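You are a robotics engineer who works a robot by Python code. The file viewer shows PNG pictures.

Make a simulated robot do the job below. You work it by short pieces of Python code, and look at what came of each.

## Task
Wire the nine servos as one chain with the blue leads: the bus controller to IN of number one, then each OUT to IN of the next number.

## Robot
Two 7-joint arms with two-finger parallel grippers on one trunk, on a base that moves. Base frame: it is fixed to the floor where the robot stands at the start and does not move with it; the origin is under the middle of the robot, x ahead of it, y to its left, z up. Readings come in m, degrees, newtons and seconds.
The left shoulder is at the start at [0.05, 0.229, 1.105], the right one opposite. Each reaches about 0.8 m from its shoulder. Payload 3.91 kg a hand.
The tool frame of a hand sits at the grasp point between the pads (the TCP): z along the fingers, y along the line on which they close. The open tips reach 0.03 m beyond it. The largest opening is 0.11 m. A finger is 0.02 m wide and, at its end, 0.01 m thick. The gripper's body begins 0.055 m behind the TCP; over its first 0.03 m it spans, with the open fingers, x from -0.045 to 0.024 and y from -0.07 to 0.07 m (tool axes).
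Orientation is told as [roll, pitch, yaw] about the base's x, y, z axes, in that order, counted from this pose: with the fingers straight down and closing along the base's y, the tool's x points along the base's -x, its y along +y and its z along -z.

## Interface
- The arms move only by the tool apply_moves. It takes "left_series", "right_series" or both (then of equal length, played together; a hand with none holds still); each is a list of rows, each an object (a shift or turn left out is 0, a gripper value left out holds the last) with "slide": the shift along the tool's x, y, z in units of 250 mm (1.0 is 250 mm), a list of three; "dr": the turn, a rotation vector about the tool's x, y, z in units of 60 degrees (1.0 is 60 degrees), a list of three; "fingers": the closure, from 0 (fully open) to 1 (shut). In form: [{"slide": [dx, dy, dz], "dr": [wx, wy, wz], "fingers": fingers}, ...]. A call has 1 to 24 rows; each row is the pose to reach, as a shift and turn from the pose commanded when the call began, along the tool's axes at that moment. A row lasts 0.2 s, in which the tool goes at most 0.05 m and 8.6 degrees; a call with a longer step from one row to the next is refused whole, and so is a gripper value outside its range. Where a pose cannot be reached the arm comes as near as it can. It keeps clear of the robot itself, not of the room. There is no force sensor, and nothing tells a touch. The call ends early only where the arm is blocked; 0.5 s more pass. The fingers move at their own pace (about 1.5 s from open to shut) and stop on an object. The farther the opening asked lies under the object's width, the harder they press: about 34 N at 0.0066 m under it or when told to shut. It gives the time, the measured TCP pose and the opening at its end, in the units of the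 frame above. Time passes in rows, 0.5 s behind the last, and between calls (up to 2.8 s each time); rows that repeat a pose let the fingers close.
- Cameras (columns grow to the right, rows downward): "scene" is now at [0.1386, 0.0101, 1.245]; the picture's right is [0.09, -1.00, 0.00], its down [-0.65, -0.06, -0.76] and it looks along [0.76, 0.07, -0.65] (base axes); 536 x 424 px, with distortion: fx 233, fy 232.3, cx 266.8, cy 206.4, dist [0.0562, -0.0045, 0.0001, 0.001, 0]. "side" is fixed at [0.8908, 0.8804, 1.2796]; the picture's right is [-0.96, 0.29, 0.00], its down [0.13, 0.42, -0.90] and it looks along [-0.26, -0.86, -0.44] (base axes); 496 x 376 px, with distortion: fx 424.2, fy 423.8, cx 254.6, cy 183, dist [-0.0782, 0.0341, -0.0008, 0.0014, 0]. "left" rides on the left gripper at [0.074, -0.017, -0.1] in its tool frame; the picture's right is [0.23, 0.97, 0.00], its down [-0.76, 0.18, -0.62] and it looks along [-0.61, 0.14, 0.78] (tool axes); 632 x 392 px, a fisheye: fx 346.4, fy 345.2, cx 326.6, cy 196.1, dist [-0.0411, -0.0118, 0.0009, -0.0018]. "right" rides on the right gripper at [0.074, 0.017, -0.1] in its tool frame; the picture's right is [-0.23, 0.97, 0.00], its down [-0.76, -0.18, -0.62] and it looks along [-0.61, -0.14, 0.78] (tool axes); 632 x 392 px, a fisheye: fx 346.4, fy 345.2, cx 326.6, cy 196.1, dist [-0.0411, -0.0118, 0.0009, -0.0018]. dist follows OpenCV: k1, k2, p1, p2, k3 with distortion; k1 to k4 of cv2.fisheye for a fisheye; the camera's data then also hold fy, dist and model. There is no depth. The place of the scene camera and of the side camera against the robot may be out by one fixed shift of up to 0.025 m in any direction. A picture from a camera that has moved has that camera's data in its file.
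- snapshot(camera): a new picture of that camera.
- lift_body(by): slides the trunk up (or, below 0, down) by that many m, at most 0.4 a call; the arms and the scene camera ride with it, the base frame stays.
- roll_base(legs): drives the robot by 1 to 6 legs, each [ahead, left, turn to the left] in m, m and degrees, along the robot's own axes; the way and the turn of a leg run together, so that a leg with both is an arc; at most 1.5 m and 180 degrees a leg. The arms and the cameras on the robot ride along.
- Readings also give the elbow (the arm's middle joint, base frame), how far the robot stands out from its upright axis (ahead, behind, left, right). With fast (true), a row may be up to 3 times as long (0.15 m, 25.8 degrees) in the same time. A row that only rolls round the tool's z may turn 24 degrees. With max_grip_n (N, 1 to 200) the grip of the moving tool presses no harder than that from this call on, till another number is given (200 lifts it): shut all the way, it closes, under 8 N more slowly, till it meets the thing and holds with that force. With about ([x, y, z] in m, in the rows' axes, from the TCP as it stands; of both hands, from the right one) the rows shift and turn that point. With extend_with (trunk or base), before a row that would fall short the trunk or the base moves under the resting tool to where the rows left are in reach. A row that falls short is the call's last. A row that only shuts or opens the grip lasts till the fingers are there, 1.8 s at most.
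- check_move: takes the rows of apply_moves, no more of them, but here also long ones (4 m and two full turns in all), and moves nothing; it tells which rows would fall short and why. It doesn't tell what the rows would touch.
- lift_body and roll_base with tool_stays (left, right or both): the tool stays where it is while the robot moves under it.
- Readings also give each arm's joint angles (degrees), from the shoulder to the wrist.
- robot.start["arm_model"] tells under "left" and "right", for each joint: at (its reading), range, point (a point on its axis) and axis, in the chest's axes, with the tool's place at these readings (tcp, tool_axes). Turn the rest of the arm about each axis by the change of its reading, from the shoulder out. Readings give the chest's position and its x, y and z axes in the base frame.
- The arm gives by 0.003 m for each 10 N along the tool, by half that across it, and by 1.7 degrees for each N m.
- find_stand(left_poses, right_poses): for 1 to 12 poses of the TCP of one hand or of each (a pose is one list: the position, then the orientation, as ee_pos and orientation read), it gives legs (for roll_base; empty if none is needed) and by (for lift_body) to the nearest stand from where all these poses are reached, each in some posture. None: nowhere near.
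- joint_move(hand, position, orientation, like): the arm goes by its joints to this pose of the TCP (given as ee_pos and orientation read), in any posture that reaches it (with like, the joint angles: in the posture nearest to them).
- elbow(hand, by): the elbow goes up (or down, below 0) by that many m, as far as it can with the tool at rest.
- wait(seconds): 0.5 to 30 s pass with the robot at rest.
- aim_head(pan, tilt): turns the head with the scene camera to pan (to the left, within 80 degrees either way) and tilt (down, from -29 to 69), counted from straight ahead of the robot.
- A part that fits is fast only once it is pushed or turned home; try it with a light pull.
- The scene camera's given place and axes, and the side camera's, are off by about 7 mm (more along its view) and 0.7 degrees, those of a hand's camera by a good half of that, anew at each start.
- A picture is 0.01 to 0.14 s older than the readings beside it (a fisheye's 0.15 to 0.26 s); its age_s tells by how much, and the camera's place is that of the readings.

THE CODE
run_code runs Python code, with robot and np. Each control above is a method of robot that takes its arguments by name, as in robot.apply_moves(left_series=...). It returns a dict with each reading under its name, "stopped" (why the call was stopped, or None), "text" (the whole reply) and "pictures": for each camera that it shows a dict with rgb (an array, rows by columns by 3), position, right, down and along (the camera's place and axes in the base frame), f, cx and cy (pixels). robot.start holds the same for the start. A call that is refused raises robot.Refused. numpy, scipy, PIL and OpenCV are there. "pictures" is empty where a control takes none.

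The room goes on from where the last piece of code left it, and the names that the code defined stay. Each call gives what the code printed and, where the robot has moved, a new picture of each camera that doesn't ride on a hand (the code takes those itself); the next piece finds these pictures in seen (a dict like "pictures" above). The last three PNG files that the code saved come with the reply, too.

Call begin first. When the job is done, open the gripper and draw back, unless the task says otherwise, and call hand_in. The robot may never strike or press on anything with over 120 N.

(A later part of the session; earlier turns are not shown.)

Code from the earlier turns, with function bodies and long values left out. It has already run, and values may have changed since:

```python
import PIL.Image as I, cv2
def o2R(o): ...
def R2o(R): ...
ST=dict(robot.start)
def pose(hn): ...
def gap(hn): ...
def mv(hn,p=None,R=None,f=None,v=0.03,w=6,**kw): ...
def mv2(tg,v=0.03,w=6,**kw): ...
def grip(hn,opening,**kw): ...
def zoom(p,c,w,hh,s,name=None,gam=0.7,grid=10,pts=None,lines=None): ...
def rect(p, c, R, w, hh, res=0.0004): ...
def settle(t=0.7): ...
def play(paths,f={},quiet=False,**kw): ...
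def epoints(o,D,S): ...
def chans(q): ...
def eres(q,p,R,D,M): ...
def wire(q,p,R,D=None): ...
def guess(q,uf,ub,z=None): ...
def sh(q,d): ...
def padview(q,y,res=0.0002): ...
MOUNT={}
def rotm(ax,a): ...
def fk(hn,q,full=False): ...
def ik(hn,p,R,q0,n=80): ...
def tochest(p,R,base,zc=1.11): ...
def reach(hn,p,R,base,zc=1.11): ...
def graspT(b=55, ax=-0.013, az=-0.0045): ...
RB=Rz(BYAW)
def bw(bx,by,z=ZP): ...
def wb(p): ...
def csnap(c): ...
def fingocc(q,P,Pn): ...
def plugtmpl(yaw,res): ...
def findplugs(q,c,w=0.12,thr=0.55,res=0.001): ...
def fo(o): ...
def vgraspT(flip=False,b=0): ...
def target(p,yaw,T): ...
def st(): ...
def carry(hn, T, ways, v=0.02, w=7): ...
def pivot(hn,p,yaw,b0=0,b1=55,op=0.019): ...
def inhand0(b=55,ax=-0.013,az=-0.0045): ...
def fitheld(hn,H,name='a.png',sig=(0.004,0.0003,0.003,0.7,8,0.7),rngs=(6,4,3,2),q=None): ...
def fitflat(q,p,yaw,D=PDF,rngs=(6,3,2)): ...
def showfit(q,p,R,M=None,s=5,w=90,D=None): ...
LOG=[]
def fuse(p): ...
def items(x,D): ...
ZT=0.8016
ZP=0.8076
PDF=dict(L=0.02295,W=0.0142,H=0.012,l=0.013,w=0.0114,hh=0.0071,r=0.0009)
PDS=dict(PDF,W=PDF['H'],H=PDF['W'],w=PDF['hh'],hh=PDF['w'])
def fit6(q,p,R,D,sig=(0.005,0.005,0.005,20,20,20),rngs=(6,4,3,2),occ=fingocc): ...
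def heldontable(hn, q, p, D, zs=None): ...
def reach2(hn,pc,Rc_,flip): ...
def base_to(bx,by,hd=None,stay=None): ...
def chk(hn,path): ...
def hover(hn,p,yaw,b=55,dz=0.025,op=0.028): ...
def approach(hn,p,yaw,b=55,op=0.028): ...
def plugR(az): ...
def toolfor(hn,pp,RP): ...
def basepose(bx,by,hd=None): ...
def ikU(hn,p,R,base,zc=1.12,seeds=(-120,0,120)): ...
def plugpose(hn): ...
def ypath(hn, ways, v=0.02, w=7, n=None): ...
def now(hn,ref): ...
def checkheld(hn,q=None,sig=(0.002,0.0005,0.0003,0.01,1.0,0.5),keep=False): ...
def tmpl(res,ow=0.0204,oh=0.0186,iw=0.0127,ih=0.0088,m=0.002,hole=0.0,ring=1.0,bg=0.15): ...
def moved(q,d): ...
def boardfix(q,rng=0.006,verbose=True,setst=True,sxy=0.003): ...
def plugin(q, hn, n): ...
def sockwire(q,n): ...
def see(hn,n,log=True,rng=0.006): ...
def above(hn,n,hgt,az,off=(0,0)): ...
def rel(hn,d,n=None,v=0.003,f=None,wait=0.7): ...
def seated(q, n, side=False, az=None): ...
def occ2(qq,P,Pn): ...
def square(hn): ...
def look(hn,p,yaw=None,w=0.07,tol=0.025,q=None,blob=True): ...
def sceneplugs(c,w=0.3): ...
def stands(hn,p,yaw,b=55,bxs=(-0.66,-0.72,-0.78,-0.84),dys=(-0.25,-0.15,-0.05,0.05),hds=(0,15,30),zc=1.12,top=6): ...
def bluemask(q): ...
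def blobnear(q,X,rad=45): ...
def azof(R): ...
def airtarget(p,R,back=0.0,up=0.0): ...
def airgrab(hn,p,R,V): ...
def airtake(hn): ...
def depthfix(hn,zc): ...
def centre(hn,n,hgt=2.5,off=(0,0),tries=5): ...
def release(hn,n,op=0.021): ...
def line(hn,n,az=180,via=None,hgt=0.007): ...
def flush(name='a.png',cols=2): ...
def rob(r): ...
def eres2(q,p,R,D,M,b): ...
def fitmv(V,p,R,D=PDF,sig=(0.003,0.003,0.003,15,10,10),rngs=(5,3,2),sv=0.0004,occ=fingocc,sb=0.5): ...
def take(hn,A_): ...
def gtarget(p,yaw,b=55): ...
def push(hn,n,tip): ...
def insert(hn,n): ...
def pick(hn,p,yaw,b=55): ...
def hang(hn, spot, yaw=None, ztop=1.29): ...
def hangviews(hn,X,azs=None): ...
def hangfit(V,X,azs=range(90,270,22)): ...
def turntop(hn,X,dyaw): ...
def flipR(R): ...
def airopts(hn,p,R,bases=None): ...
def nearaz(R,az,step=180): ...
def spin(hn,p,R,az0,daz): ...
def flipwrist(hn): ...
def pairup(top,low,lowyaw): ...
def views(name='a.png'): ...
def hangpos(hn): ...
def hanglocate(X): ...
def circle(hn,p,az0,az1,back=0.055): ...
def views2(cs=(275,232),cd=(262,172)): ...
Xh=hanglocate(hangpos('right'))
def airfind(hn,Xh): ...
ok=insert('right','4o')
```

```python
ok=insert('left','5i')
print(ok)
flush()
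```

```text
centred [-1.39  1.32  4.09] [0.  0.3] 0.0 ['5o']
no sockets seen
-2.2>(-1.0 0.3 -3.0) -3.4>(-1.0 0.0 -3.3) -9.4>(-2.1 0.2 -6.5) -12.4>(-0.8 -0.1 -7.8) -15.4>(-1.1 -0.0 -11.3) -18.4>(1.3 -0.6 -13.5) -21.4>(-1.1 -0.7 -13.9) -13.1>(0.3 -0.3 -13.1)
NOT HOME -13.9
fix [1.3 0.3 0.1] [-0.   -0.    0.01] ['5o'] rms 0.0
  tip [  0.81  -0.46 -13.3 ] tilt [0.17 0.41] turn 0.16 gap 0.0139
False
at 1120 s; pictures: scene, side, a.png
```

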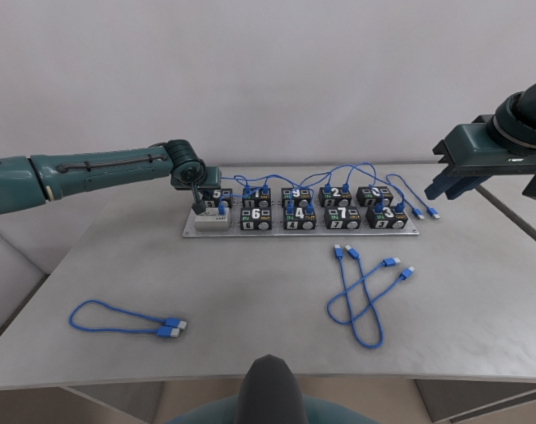

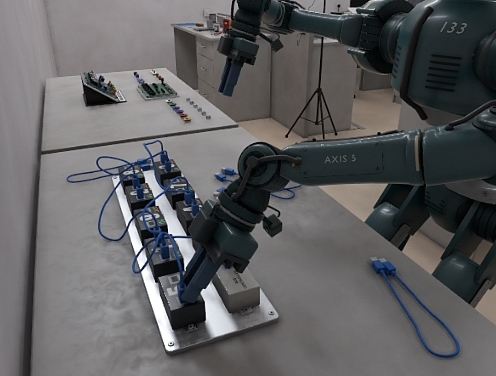

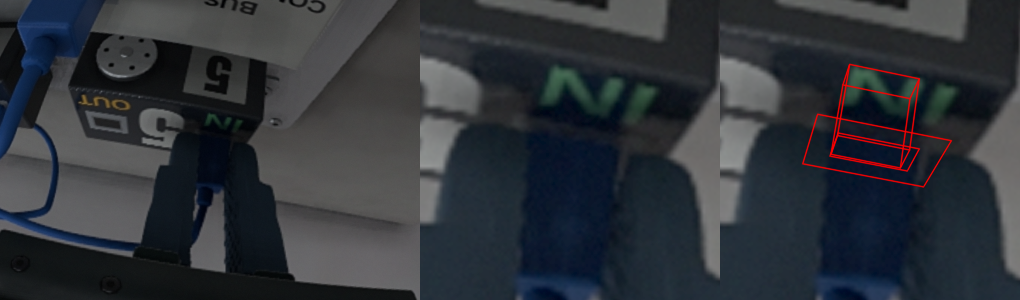

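```python
import inspect
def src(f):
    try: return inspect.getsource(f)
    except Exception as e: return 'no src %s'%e
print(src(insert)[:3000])
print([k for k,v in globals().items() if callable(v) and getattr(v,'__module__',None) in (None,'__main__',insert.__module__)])
import dis
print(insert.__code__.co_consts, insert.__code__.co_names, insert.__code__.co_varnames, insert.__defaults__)
```

```text
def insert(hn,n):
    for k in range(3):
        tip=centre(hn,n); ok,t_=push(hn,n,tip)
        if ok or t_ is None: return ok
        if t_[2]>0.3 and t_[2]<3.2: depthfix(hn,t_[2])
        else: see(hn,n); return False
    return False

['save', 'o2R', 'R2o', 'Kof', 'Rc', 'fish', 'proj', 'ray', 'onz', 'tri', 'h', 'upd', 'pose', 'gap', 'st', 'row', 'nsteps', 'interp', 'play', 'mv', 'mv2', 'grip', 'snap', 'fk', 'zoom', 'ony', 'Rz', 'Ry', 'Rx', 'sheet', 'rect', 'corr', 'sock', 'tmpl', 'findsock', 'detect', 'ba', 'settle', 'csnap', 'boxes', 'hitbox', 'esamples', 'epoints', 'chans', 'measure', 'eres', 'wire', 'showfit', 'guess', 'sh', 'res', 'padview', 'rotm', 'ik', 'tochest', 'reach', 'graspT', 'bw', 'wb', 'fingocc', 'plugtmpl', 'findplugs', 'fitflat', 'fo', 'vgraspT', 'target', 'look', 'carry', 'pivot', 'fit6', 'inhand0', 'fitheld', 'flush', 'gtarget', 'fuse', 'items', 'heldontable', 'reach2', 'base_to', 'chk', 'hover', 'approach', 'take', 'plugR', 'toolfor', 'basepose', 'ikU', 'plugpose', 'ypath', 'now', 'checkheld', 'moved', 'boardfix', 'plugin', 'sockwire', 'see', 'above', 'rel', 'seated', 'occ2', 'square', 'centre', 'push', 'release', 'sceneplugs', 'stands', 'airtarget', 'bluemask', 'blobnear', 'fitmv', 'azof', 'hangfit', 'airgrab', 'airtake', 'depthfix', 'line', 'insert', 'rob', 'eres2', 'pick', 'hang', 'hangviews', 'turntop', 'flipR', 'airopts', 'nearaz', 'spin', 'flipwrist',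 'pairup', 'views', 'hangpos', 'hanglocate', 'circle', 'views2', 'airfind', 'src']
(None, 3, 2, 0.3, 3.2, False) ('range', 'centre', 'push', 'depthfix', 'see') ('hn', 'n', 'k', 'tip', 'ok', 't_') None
at 1120 s; pictures: none, as the robot has not moved
```

```python
hn,n='left','5i'
def tipnow(hn,n,k=2):
    T=[]
    for i in range(k):
        q,ob=boardfix(csnap(hn),0.003,verbose=False); T.append(plugin(q,hn,n)[0])
    return np.mean(T,0).round(2)
print(tipnow(hn,n), ST['left_ee_pos'])
rel(hn,[0,0,-0.005],v=0.001); print(tipnow(hn,n), ST['left_ee_pos'])
rel(hn,[0,0,0.008],v=0.001); print(tipnow(hn,n), ST['left_ee_pos'])
rel(hn,[0,0,-0.003],v=0.001); print(tipnow(hn,n), ST['left_ee_pos'])
```

```text
[  0.76  -0.45 -13.29] [np.float64(0.8322535725174731), np.float64(0.3989944548410695), np.float64(0.8780285486921348)]
[  0.74  -0.44 -13.32] [np.float64(0.831857560072164), np.float64(0.39908215957797866), np.float64(0.8778558554376708)]
[ -0.2   -0.21 -12.84] [np.float64(0.8312823884737573), np.float64(0.3993231314456015), np.float64(0.8786778217508184)]
[ -0.77  -0.05 -12.51] [np.float64(0.8303746170598516), np.float64(0.39933439238855545), np.float64(0.8789445542070612)]
at 1125 s; pictures: scene, side
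```

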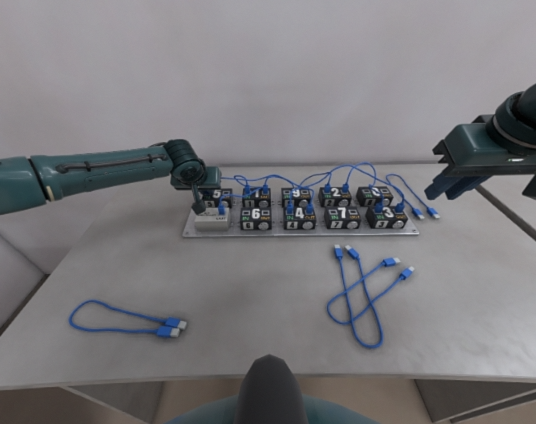

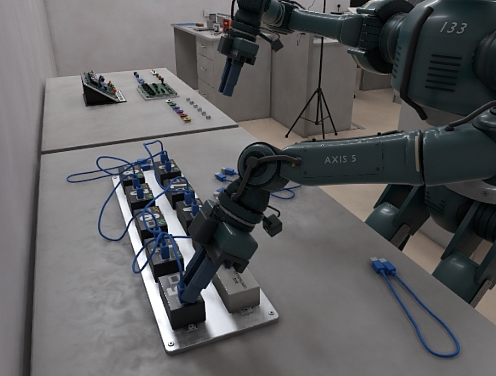

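```python
rel(hn,[0,0,-0.005],v=0.001); print(tipnow(hn,n), ST['left_ee_pos'])
rel(hn,[0,0,0.005],v=0.001); print(tipnow(hn,n), ST['left_ee_pos'])
release('left','5i')
flush()
```

```text
[ -0.33  -0.18 -12.84] [np.float64(0.8307062088203906), np.float64(0.3991823749934829), np.float64(0.8784749814622249)]
[  0.17  -0.28 -13.04] [np.float64(0.831503321744023), np.float64(0.3992362302039597), np.float64(0.878336461737698)]
seat 5i [-0.26 -0.21  0.46] err 0.34 69
at 1135 s; pictures: scene, side, a.png
```

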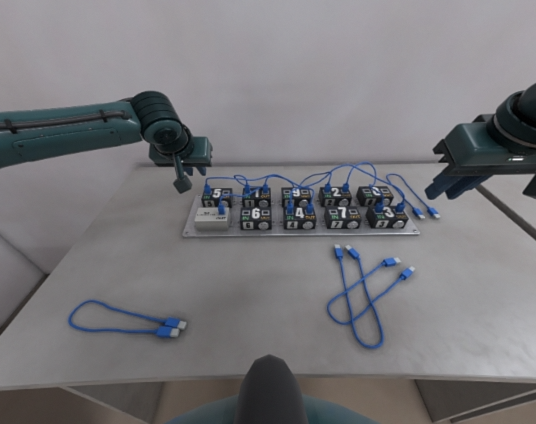

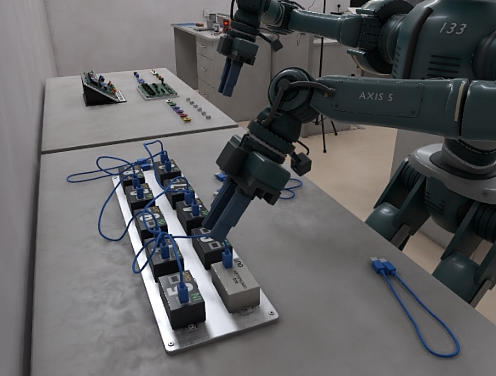

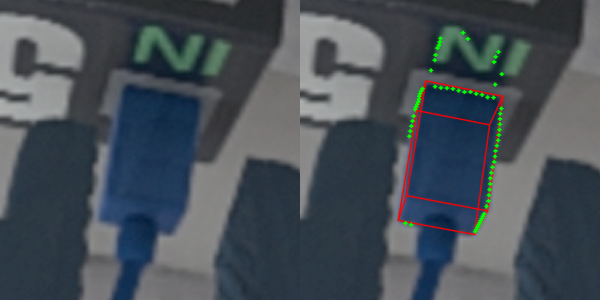

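```python
p,R=pose('left'); mv('left',p+RB@np.array([-0.06,0,0.05]),R)
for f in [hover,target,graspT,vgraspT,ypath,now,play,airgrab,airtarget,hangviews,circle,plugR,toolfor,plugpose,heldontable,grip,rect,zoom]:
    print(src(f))
print(PDF,PDS,ZP,MOUNT); st()
```

```text
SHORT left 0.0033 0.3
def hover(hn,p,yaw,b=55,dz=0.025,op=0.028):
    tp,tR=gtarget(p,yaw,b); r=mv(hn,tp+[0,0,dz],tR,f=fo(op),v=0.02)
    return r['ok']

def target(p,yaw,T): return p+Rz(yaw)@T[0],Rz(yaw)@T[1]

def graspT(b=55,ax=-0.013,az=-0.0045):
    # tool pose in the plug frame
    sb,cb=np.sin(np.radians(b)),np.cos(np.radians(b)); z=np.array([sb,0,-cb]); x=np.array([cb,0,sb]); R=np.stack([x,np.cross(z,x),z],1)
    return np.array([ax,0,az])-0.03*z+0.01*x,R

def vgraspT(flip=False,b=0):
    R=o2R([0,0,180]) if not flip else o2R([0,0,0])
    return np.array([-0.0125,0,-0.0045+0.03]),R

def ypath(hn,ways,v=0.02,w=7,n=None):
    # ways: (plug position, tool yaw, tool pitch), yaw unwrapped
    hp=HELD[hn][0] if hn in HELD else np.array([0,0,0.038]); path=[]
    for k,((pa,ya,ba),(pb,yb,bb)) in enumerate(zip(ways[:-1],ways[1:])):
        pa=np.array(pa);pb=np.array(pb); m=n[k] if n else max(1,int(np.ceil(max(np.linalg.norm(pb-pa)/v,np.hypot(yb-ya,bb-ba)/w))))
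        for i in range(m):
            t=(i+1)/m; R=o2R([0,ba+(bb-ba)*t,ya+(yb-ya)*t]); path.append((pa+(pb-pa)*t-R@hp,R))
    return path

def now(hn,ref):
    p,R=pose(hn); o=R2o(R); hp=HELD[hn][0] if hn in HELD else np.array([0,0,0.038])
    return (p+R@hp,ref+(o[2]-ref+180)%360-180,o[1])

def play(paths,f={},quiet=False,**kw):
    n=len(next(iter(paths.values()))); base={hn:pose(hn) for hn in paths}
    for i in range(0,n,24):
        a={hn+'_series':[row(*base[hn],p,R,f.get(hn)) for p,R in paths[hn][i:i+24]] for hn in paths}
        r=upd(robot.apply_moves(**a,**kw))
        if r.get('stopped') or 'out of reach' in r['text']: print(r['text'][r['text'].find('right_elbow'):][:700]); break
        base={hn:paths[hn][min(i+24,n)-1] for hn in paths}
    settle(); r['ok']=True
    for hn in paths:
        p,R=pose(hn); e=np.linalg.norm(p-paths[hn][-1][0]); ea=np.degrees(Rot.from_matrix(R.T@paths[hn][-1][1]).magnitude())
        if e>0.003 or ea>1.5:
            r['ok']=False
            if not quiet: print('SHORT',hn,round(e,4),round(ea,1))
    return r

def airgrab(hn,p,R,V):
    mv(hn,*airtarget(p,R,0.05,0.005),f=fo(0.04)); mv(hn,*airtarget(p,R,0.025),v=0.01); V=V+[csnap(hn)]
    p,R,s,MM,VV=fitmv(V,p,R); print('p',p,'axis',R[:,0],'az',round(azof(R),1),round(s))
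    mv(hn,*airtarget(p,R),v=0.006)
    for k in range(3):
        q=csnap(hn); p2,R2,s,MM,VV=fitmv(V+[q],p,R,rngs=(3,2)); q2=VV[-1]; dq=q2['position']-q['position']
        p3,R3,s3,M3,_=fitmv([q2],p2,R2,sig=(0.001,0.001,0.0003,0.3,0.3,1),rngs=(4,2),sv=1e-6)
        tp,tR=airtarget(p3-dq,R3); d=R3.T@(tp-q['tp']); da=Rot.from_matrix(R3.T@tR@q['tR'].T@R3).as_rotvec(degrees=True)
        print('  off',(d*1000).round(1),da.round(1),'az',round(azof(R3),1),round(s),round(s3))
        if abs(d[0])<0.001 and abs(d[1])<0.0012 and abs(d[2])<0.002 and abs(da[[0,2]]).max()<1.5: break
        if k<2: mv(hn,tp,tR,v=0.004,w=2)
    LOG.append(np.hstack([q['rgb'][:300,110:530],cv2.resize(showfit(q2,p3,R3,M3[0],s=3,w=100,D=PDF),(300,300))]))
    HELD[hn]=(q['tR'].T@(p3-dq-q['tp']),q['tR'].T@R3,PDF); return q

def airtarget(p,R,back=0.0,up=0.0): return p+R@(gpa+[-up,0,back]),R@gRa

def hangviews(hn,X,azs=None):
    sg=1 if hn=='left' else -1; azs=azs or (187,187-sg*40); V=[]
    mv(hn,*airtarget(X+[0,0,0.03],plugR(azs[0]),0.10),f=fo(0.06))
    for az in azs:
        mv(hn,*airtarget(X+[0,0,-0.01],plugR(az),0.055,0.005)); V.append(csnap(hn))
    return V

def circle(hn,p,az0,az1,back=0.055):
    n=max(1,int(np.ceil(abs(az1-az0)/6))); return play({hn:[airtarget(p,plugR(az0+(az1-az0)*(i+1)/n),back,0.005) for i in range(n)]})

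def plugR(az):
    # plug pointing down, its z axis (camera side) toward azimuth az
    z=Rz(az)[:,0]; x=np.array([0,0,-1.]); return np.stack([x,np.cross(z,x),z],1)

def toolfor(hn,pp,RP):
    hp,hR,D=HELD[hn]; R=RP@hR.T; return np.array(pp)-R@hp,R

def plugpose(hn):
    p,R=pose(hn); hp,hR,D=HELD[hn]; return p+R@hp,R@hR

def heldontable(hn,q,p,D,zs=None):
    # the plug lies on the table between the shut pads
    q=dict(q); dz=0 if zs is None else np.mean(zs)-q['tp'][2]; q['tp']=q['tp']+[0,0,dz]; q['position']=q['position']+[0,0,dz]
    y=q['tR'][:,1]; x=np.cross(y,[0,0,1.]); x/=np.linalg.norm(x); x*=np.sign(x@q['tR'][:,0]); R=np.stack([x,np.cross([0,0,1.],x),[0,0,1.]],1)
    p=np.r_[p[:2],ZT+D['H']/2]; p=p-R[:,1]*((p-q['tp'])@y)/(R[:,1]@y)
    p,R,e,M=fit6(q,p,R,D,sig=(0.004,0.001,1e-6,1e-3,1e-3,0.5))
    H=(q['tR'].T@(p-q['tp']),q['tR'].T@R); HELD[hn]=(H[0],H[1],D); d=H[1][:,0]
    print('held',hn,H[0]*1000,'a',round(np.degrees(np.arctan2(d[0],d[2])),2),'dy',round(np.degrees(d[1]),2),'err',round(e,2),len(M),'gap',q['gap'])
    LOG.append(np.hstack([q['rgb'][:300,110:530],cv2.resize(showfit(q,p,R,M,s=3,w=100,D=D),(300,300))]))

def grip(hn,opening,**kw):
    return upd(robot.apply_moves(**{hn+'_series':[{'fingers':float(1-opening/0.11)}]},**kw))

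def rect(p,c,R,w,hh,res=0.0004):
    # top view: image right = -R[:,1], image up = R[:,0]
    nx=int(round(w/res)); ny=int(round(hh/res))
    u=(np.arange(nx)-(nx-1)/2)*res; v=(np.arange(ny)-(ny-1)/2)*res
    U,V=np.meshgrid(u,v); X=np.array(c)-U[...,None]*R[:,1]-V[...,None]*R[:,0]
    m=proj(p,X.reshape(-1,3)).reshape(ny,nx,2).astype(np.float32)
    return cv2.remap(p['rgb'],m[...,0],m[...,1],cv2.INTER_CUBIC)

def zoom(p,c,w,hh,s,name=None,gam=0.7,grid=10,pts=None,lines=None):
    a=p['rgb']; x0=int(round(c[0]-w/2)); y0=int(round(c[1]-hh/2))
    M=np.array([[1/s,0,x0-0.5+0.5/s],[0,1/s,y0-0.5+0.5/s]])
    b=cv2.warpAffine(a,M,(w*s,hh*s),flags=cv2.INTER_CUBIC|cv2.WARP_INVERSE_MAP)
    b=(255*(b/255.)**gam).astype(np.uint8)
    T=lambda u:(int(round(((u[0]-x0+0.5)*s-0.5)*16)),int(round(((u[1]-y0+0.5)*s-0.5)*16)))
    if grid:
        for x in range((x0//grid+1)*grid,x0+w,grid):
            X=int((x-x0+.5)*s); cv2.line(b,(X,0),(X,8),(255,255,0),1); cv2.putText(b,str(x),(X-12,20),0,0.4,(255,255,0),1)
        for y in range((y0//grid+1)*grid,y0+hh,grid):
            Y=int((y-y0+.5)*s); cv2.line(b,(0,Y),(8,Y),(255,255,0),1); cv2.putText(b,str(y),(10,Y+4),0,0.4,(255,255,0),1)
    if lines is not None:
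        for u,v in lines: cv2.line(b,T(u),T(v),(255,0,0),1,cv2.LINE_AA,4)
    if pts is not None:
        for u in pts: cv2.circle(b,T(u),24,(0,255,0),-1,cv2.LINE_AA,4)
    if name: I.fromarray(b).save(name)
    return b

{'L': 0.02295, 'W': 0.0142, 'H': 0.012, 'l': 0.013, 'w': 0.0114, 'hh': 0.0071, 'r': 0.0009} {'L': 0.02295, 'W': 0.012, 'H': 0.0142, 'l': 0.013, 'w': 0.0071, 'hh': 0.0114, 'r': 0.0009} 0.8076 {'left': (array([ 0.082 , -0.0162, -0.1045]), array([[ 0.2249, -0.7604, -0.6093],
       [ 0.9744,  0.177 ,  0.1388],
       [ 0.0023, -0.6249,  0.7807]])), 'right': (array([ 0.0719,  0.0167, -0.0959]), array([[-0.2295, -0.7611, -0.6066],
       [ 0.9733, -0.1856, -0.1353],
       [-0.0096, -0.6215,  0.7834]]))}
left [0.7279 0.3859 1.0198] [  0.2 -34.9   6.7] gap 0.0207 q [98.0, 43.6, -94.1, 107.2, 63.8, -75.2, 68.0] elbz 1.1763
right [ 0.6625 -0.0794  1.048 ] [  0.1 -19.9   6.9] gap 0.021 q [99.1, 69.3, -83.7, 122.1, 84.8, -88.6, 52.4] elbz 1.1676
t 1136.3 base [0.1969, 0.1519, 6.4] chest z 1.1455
at 1136 s; pictures: scene, side
```

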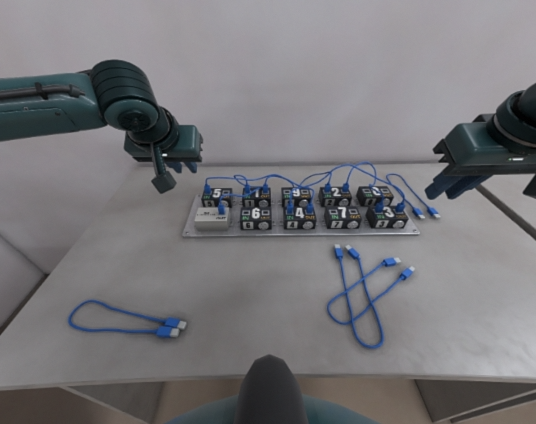

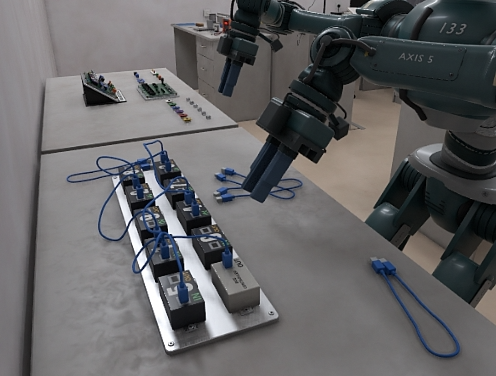

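```python
print(sceneplugs([0.49,0.35],0.2))
base_to(-0.76,0.10)
pH=np.array([0.49,0.35,ZP])
tp,tR=gtarget(pH,-100,30)
print(R2o(tR)); st()
path=ypath('left',[now('left',0),(pH+[0,0.03,0.16],80,0),(pH+[0,0.0,0.10],80,25)],v=0.02,w=7)
print(chk('left',path[::max(1,len(path)//20)][:23]+[path[-1]])[:600])
```

```text
[(array([0.5085, 0.3629, 0.8076]), -90.0, 1.0926166772842407), (array([0.4895, 0.3709, 0.8076]), -90.0, 1.0781899690628052), (array([0.5129, 0.3973, 0.8076]), 36.0, 0.7539927363395691), (array([0.4827, 0.4085, 0.8076]), 120.0, 0.7046454548835754), (array([0.4885, 0.4501, 0.8076]), 90.0, 0.6768115758895874), (array([0.5115, 0.4501, 0.8076]), 90.0, 0.6425179839134216)]
base [-0.7562  0.1043] 6.7 0]
[ 0. 30. 80.]
left [0.5957 0.3856 1.021 ] [  0.3 -35.    7.1] gap 0.0207 q [98.1, 43.6, -94.1, 107.2, 63.8, -75.2, 68.0] elbz 1.1722
right [ 0.5346 -0.0816  1.0483] [  0.2 -19.9   7.3] gap 0.021 q [99.0, 69.4, -83.7, 122.1, 84.8, -88.6, 52.3] elbz 1.1658
t 1138.5 base [0.0747, 0.1544, 6.7] chest z 1.1455
every row is in reach
at 1139 s; pictures: scene, side
```

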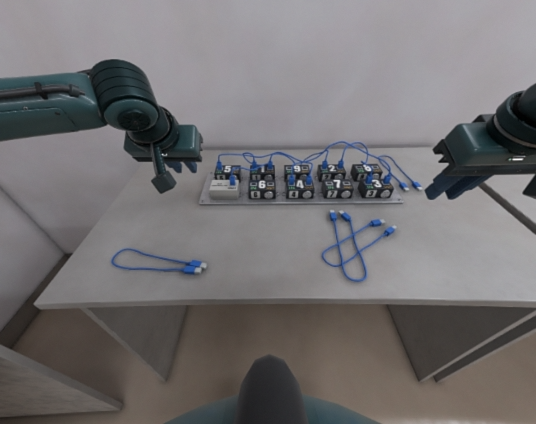

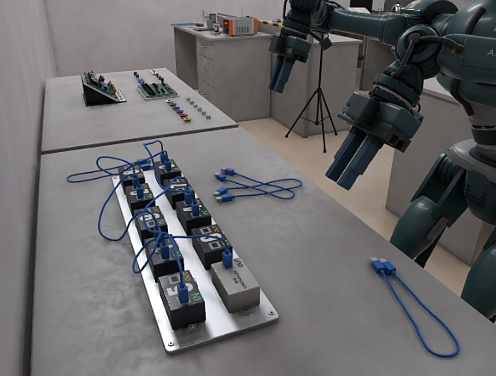

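```python
pH=np.array([0.50,0.366,ZP])
path=ypath('left',[now('left',0),(pH+[0,0.03,0.16],80,0),(pH+[0,0.01,0.07],85,25)],v=0.02,w=7)
r=play({'left':path},{'left':fo(0.05)}); q=csnap('left'); st()
print(findplugs(q,pH,0.12,0.8))
im=rect(q,pH+[0,0.03,0],np.eye(3),0.2,0.14,0.00025)
LOG.append(np.hstack([cv2.resize(q['rgb'],(903,560)),im])); flush()
```

```text
left [0.5019 0.3927 0.9143] [ 0.  24.8 85.3] gap 0.0498 q [77.8, 53.5, -83.5, 99.3, 103.6, -74.7, 120.4] elbz 1.1011
right [ 0.5347 -0.0816  1.0483] [  0.2 -19.9   7.3] gap 0.021 q [99.5, 69.2, -83.4, 121.8, 85.3, -89.2, 52.2] elbz 1.1639
t 1143.2 base [0.0747, 0.1544, 6.7] chest z 1.1409
[(array([0.5013, 0.358 , 0.8076]), -96.0, 1.1525365114212036), (array([0.4865, 0.3659, 0.8076]), -90.0, 1.1287261247634888)]
at 1143 s; pictures: scene, side, a.png
```

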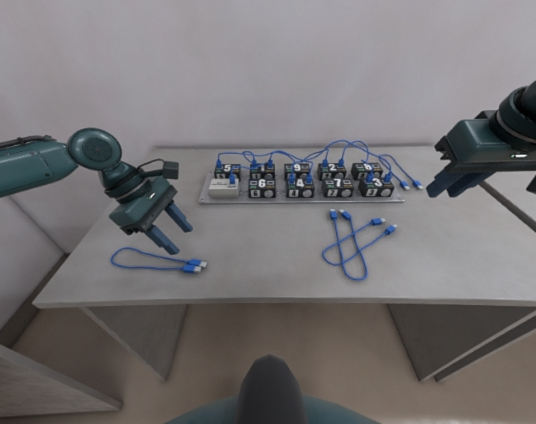

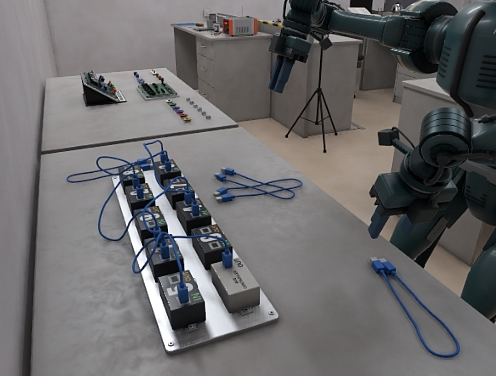

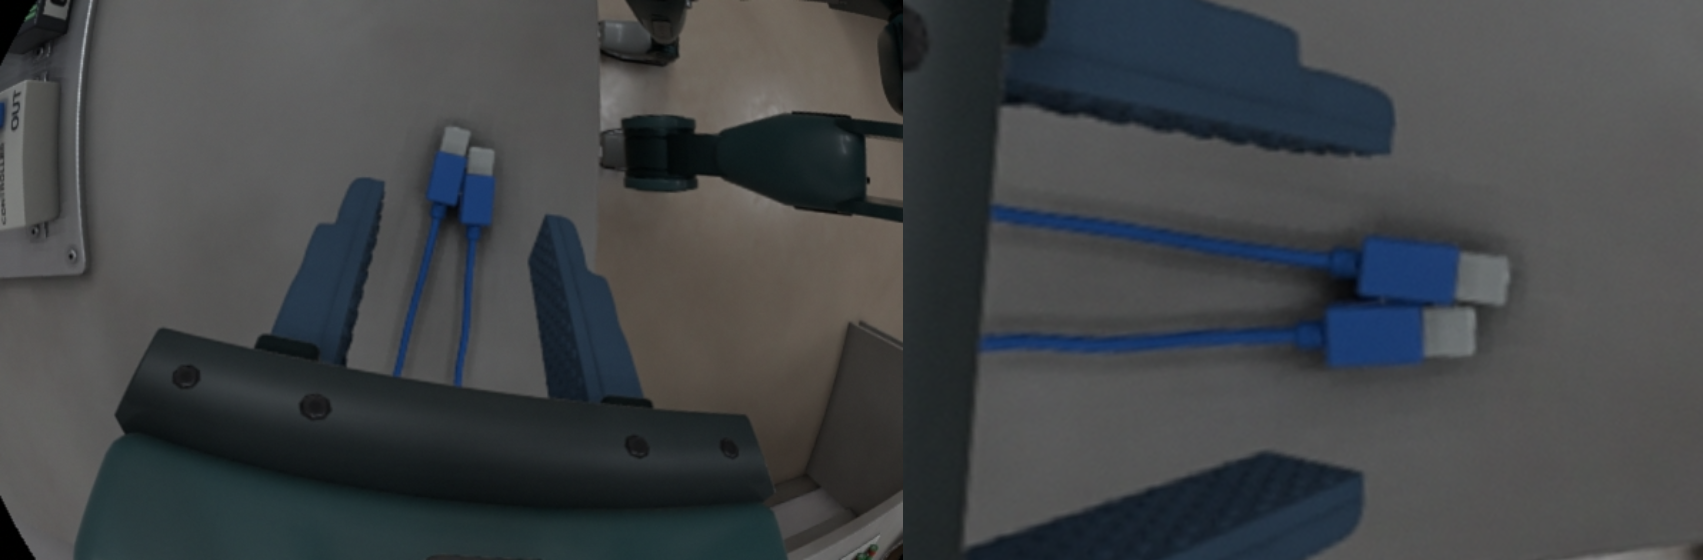

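```python
R=o2R([0,0,88]); 
P0=np.array([0.532,0.424,ZT+0.03+0.002])
print(chk('left',[(P0+[0,0,0.03],R),(P0,R),(P0+[0.04,-0.025,0],R)])[:300])
mv('left',P0+[0,0,0.02],R,f=fo(0.06),v=0.015); q=csnap('left')
im=rect(q,pH+[0,0.03,-0.003],np.eye(3),0.2,0.14,0.00025)
fc=q['tp']+q['tR']@np.array([0,0.035,0.03]); print(fc, q['tp']+q['tR']@np.array([0,-0.035,0.03]))
def mark(im,c,p,res=0.00025,col=(255,0,0)):
    hh,w=im.shape[:2]; cv2.circle(im,(int((c[1]-p[1])/res+(w-1)/2),int((c[0]-p[0])/res+(hh-1)/2)),4,col,-1)
mark(im,pH+[0,0.03,0],fc)
LOG.append(np.hstack([cv2.resize(q['rgb'],(903,560)),im])); flush()
```

```text
every row is in reach
[0.4972 0.4262 0.8224] [0.5672 0.4234 0.8222]
at 1146 s; pictures: scene, side, a.png
```

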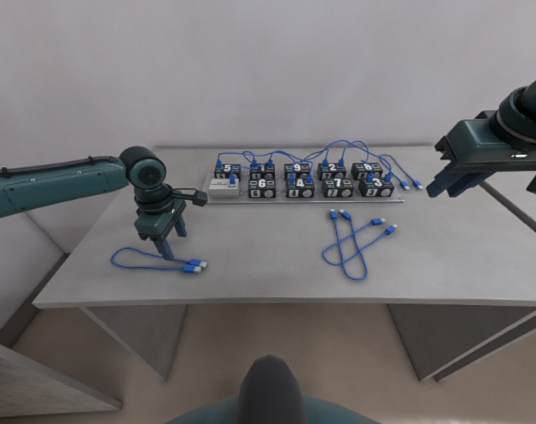

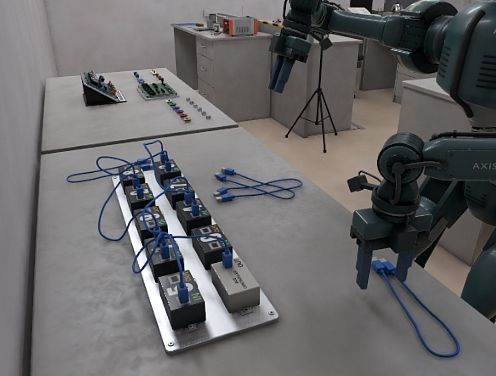

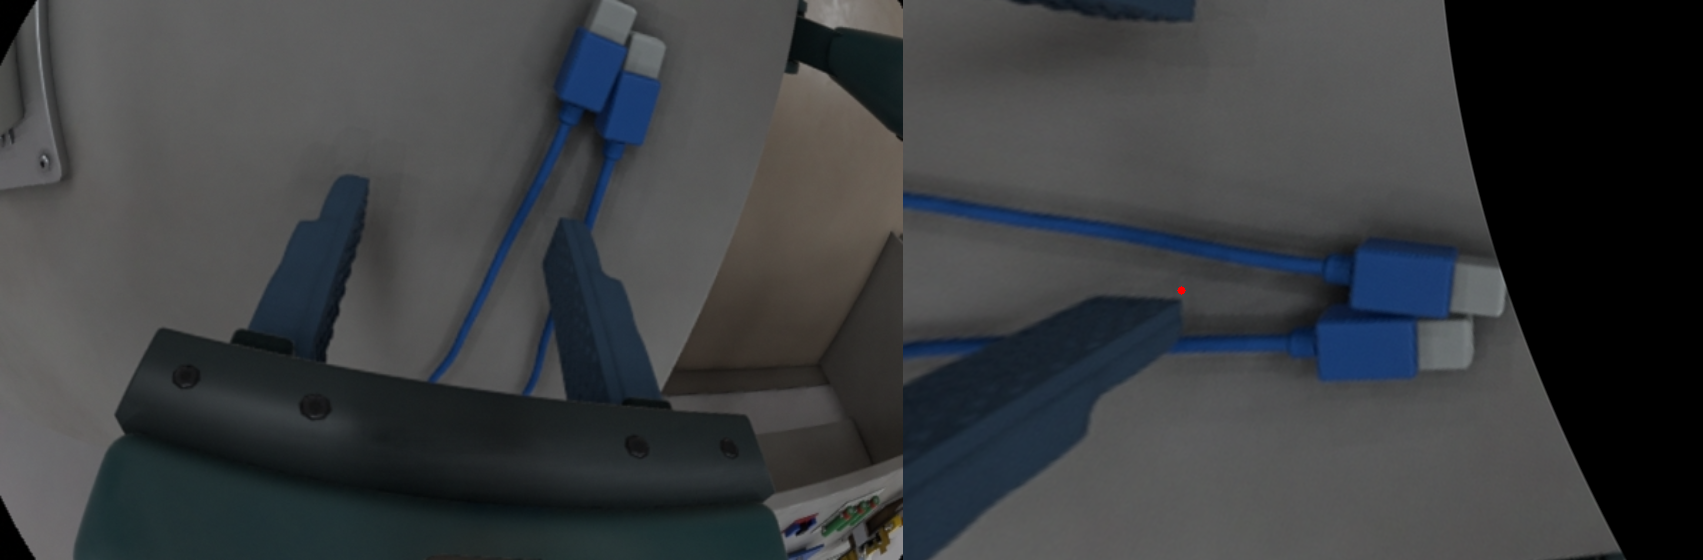

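```python
mv('left',P0+[0,0,0.0005],R,v=0.006)
mv('left',P0+[0.012,-0.018,0.0005],R,v=0.005)
mv('left',P0+[0.042,-0.034,0.0005],R,v=0.005)
mv('left',P0+[0.036,-0.034,0.0005],R,v=0.005)
mv('left',P0+[0.036,-0.034,0.04],R,v=0.01)
play({'left':ypath('left',[now('left',88),(pH+[0.02,0.01,0.07],85,25)])}); q=csnap('left')
print(findplugs(q,pH+[0.02,0,0],0.14,0.8))
im=rect(q,pH+[0.02,0.03,0],np.eye(3),0.2,0.14,0.00025)
LOG.append(np.hstack([cv2.resize(q['rgb'],(903,560)),im])); flush()
```

```text
SHORT left 0.0037 0.2
[(array([0.5393, 0.338 , 0.8076]), -96.0, 1.2471320629119873), (array([0.4887, 0.367 , 0.8076]), -84.0, 1.2118691205978394)]
at 1158 s; pictures: scene, side, a.png
```

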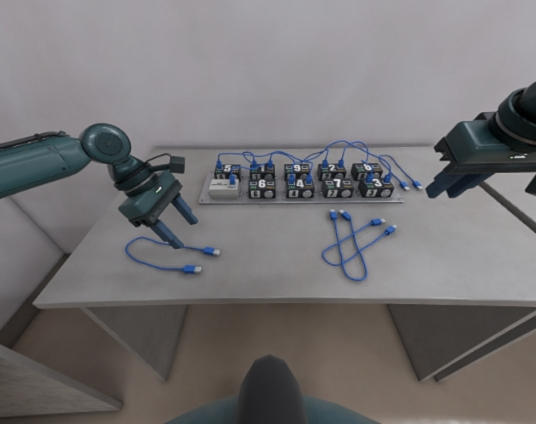

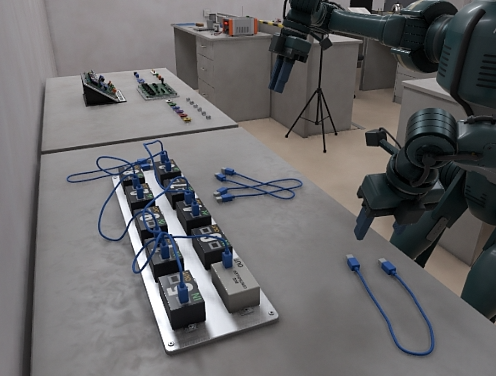

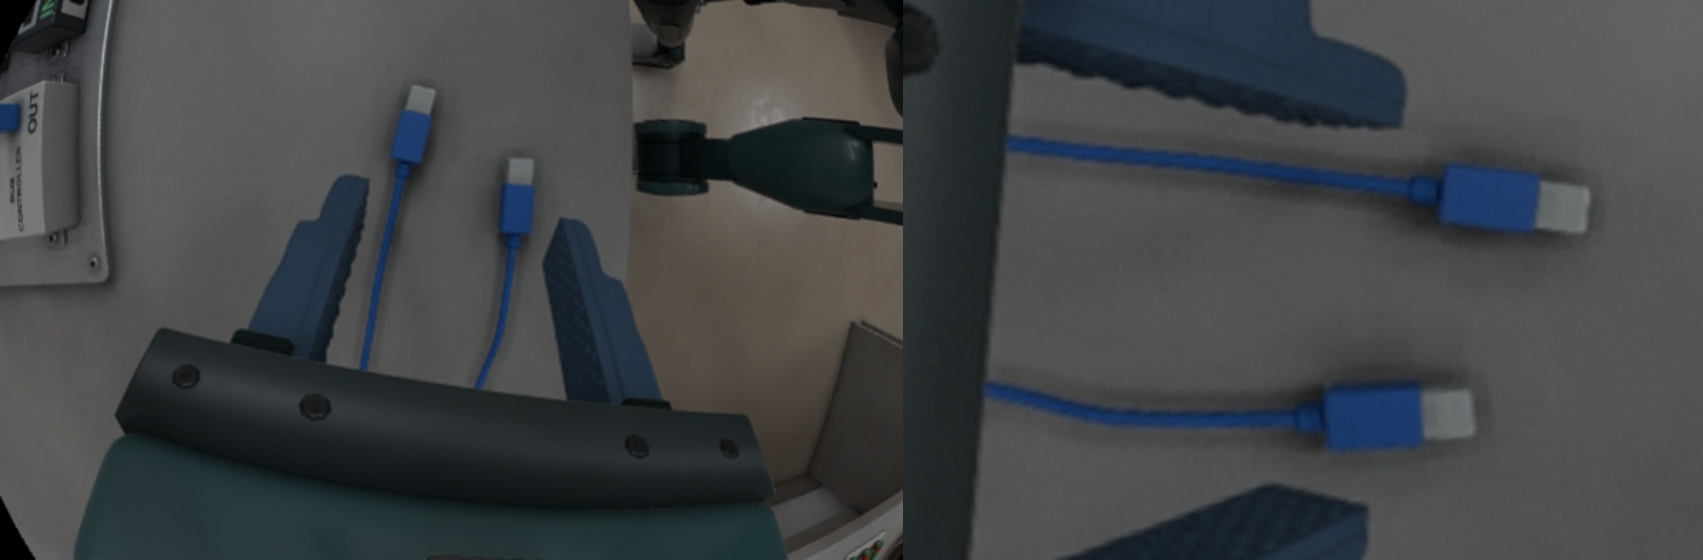

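```python
p=np.array([0.5393,0.338,ZP]); tp,tR=gtarget(p,-96,55)
print(chk('left',[(tp+[0,0,0.03],tR),(tp,tR)])[:400])
ok=pick('left',p,-96); print(ok); st(); flush()
```

```text
every row is in reach
plug [0.5398 0.3376] -97.7 flat err 0.2 sc [83. 63.] moved [ 0.5 -0.4]
plug [0.54   0.3384] -97.3 flat err 0.18 sc [83. 35.] moved [0.2 0.8]
plug [0.5392 0.3385] -97.1 flat err 0.22 sc [79. 32.] moved [-0.8  0. ]
  off [-0.0749  0.6886  0.6961] 0.4
held left [ 1.996  -0.0846 36.9977] a 34.97 dy -0.08 err 0.15 37 gap 0.0138
True
left [0.5442 0.3689 0.827 ] [-0.3 55.  82.3] gap 0.0138 q [57.2, 41.1, -72.1, 67.8, 126.0, -73.5, 84.9] elbz 1.0098
right [ 0.5347 -0.0816  1.0483] [  0.2 -19.9   7.3] gap 0.021 q [99.5, 69.2, -83.4, 121.8, 85.3, -89.2, 52.2] elbz 1.1626
t 1165.4 base [0.0747, 0.1544, 6.7] chest z 1.1394
at 1165 s; pictures: scene, side, a.png
```

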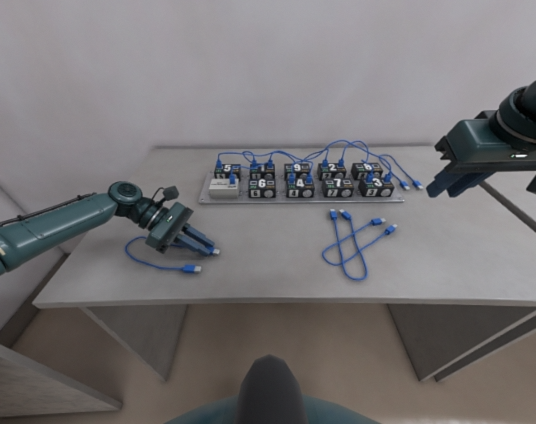

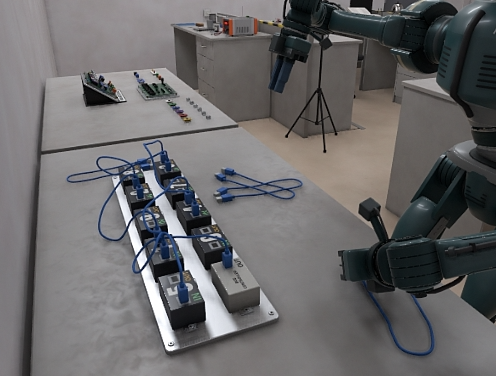

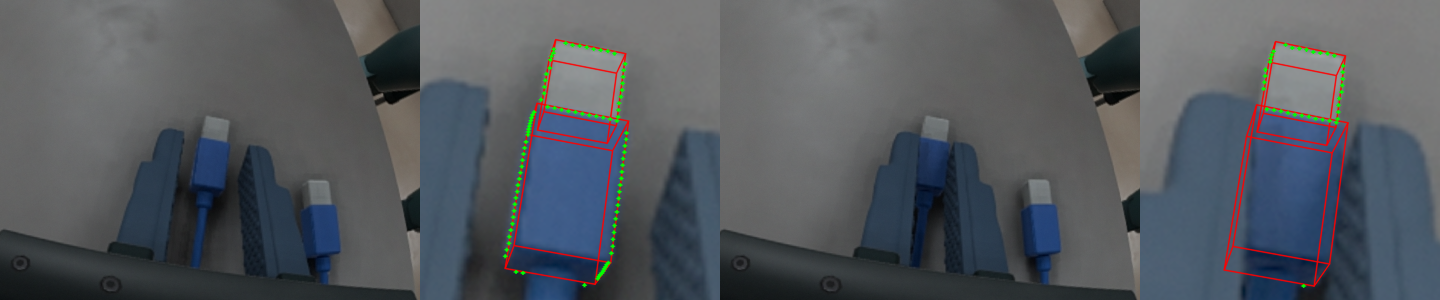

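```python
Xh=hang('left',bw(-0.26,0.10,0),yaw=84); settle(3); Xh=hanglocate(hangpos('left')); print(Xh); st(); views2(); flush()
```

```text
fixed cams [0.5608 0.2195 0.8929] [-0.008  0.009  0.003] [array([ 0.7, -0.8]), array([1. , 0.8])]
[0.5608 0.2195 0.8929]
left [0.5657 0.1816 1.3014] [-0.4 70.1 83.9] gap 0.0138 q [97.9, 18.4, -57.4, 65.3, 135.1, -76.5, 135.3] elbz 1.1976
right [ 0.5347 -0.0816  1.0482] [  0.2 -19.9   7.3] gap 0.021 q [99.0, 69.4, -83.7, 122.1, 84.8, -88.6, 52.3] elbz 1.1676
t 1182.7 base [0.0747, 0.1544, 6.7] chest z 1.1458
at 1183 s; pictures: scene, side, a.png
```

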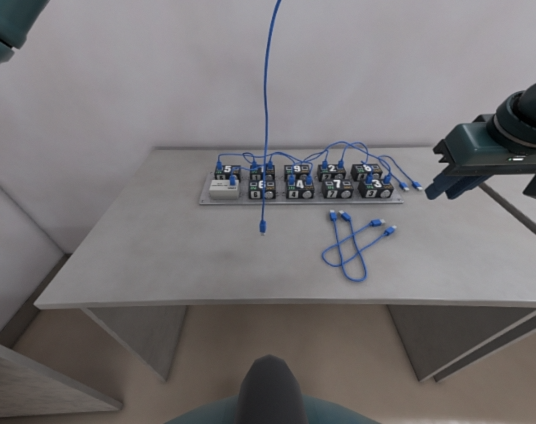

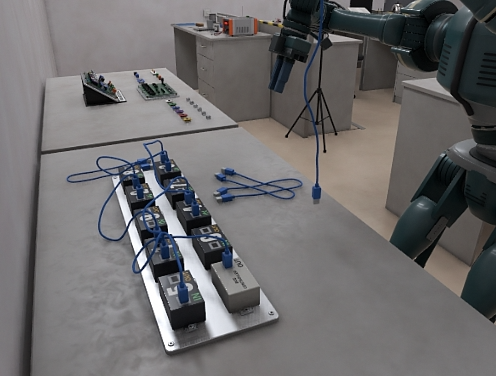

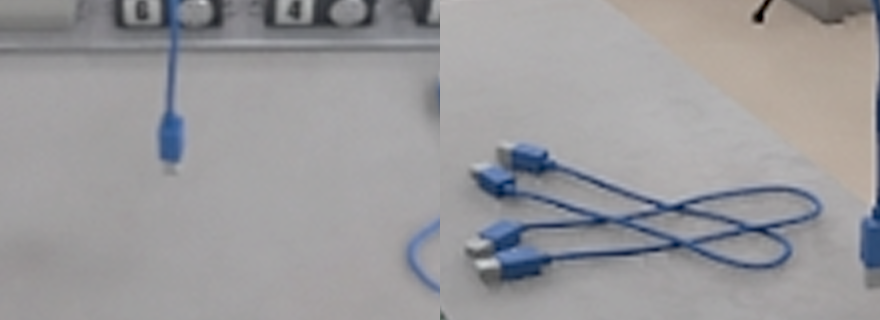

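```python
q0=airfind('right',Xh); st(); flush()
```

```text
centre [0.5611 0.2167 0.8905] [array([-0. , -0.1]), array([0. , 0.1])]
[(84, 146), (84, 146), (84, 146), (95, 135), (1, 104), (1, 104), (1, 104), (99, 101), (8, 94)]
p [0.5606 0.2164 0.8788] axis [-0.0136 -0.0052 -0.9999] az -96.1
p [0.5611 0.2164 0.8787] axis [-0.0117 -0.0094 -0.9999] az -96.5 313
  off [ 1.4 -1.5 -0.4] [0.7 0.2 0.3] az -96.9 382 70
  off [-0.5  0.1 -0.3] [ 0.1 -0.4 -0.1] az -97.0 372 61
left [0.5656 0.1816 1.3014] [-0.4 70.1 83.9] gap 0.0138 q [97.3, 18.7, -57.5, 66.0, 135.0, -76.1, 135.2] elbz 1.1983
right [0.5597 0.1972 0.9109] [  0.5 -34.9  82.8] gap 0.04 q [88.8, 31.6, -103.5, 96.8, 96.6, -42.1, -15.3] elbz 1.1392
t 1199.3 base [0.0747, 0.1544, 6.7] chest z 1.1504
at 1199 s; pictures: scene, side, a.png
```

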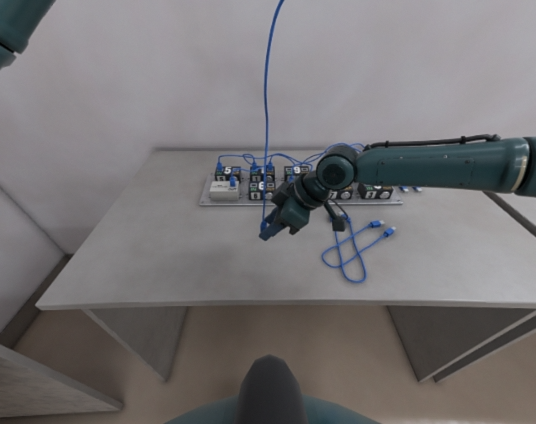

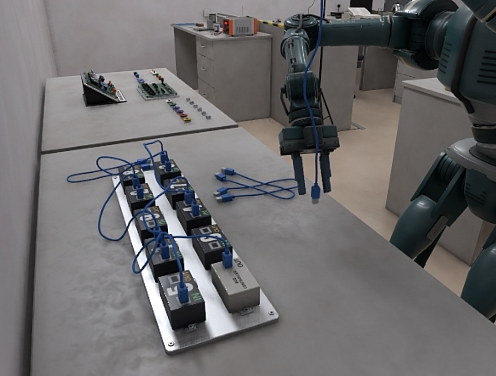

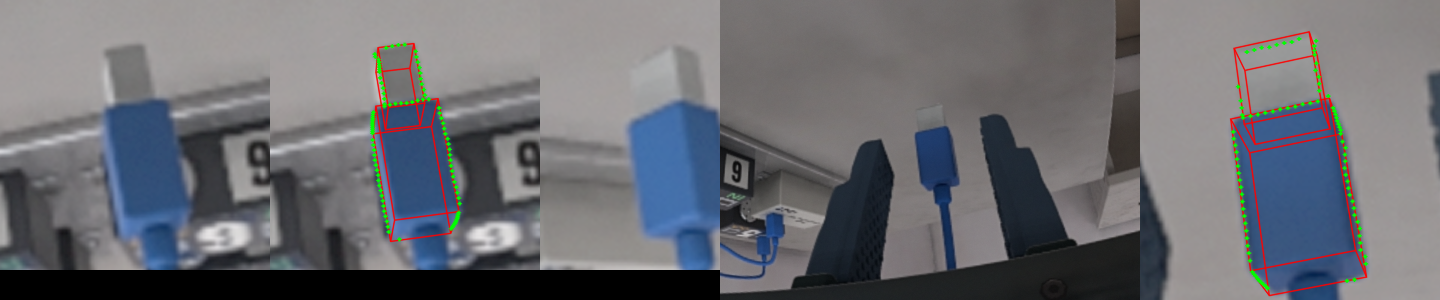

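```python
airtake('right'); pairup('left','right',83); checkheld('left',sig=(0.002,0.001,1e-5,0.01,0.01,0.01),keep=True); st(); flush()
```

```text
check right shift [0.2495 0.1431 0.    ] rot [ 0.  0. -0.] err 0.25 26 gap 0.014
[ 2.5057 -0.1431 37.5633] 35.43753541267062
check left shift [-0.2075 -0.2628  0.    ] rot [-0. -0. -0.] err 0.17 37 gap 0.0138
left [0.5531 0.3777 1.0606] [ -0.3 -35.1   6.7] gap 0.0138 q [97.1, 46.8, -84.9, 116.1, 66.2, -84.2, 69.4] elbz 1.1778
right [0.5488 0.1664 1.032 ] [ -0.4 -34.8   7.2] gap 0.014 q [110.2, 23.4, -103.3, 113.4, 69.7, -78.7, 93.5] elbz 1.2461
t 1213.5 base [0.0747, 0.1544, 6.7] chest z 1.1472
at 1213 s; pictures: scene, side, a.png
```

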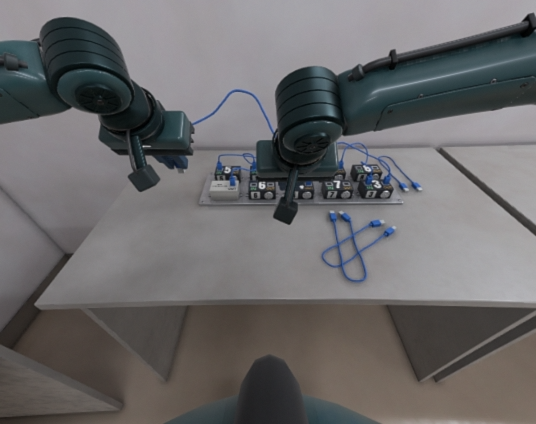

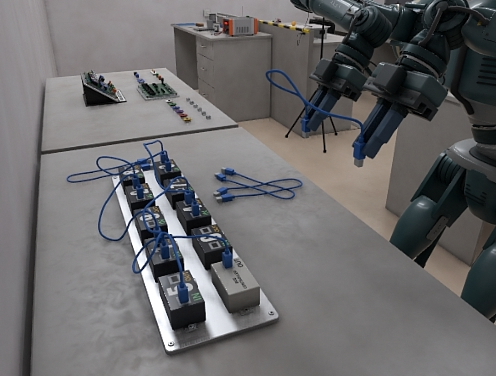

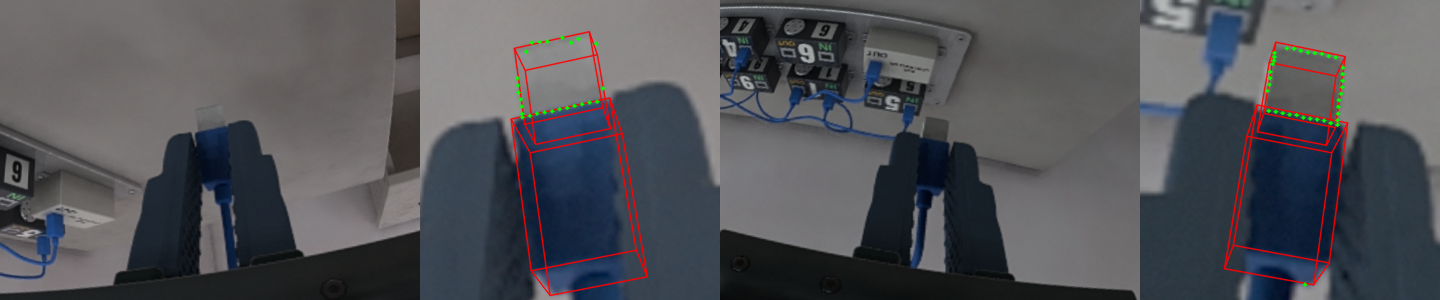

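```python
base_to(-0.63,0.13)
mv2({'left':above('left','5o',0.07,180),'right':above('right','5o',0.10,180,(-0.07,-0.21))},v=0.02)
q,tip,ob=see('left','5o'); LOG.append(cv2.resize(q['rgb'],(948,588))); flush()
```

```text
base [-0.6301  0.1297] 6.9 0]
SHORT right 0.0032 0.3
fix [0.1 1.4 0. ] [ 0. -0.  0.] ['5o'] rms 0.0
  tip [-1.56  0.05 69.98] tilt [ 0.14 -0.2 ] turn -0.31 gap 0.0138
at 1220 s; pictures: scene, side, a.png
```

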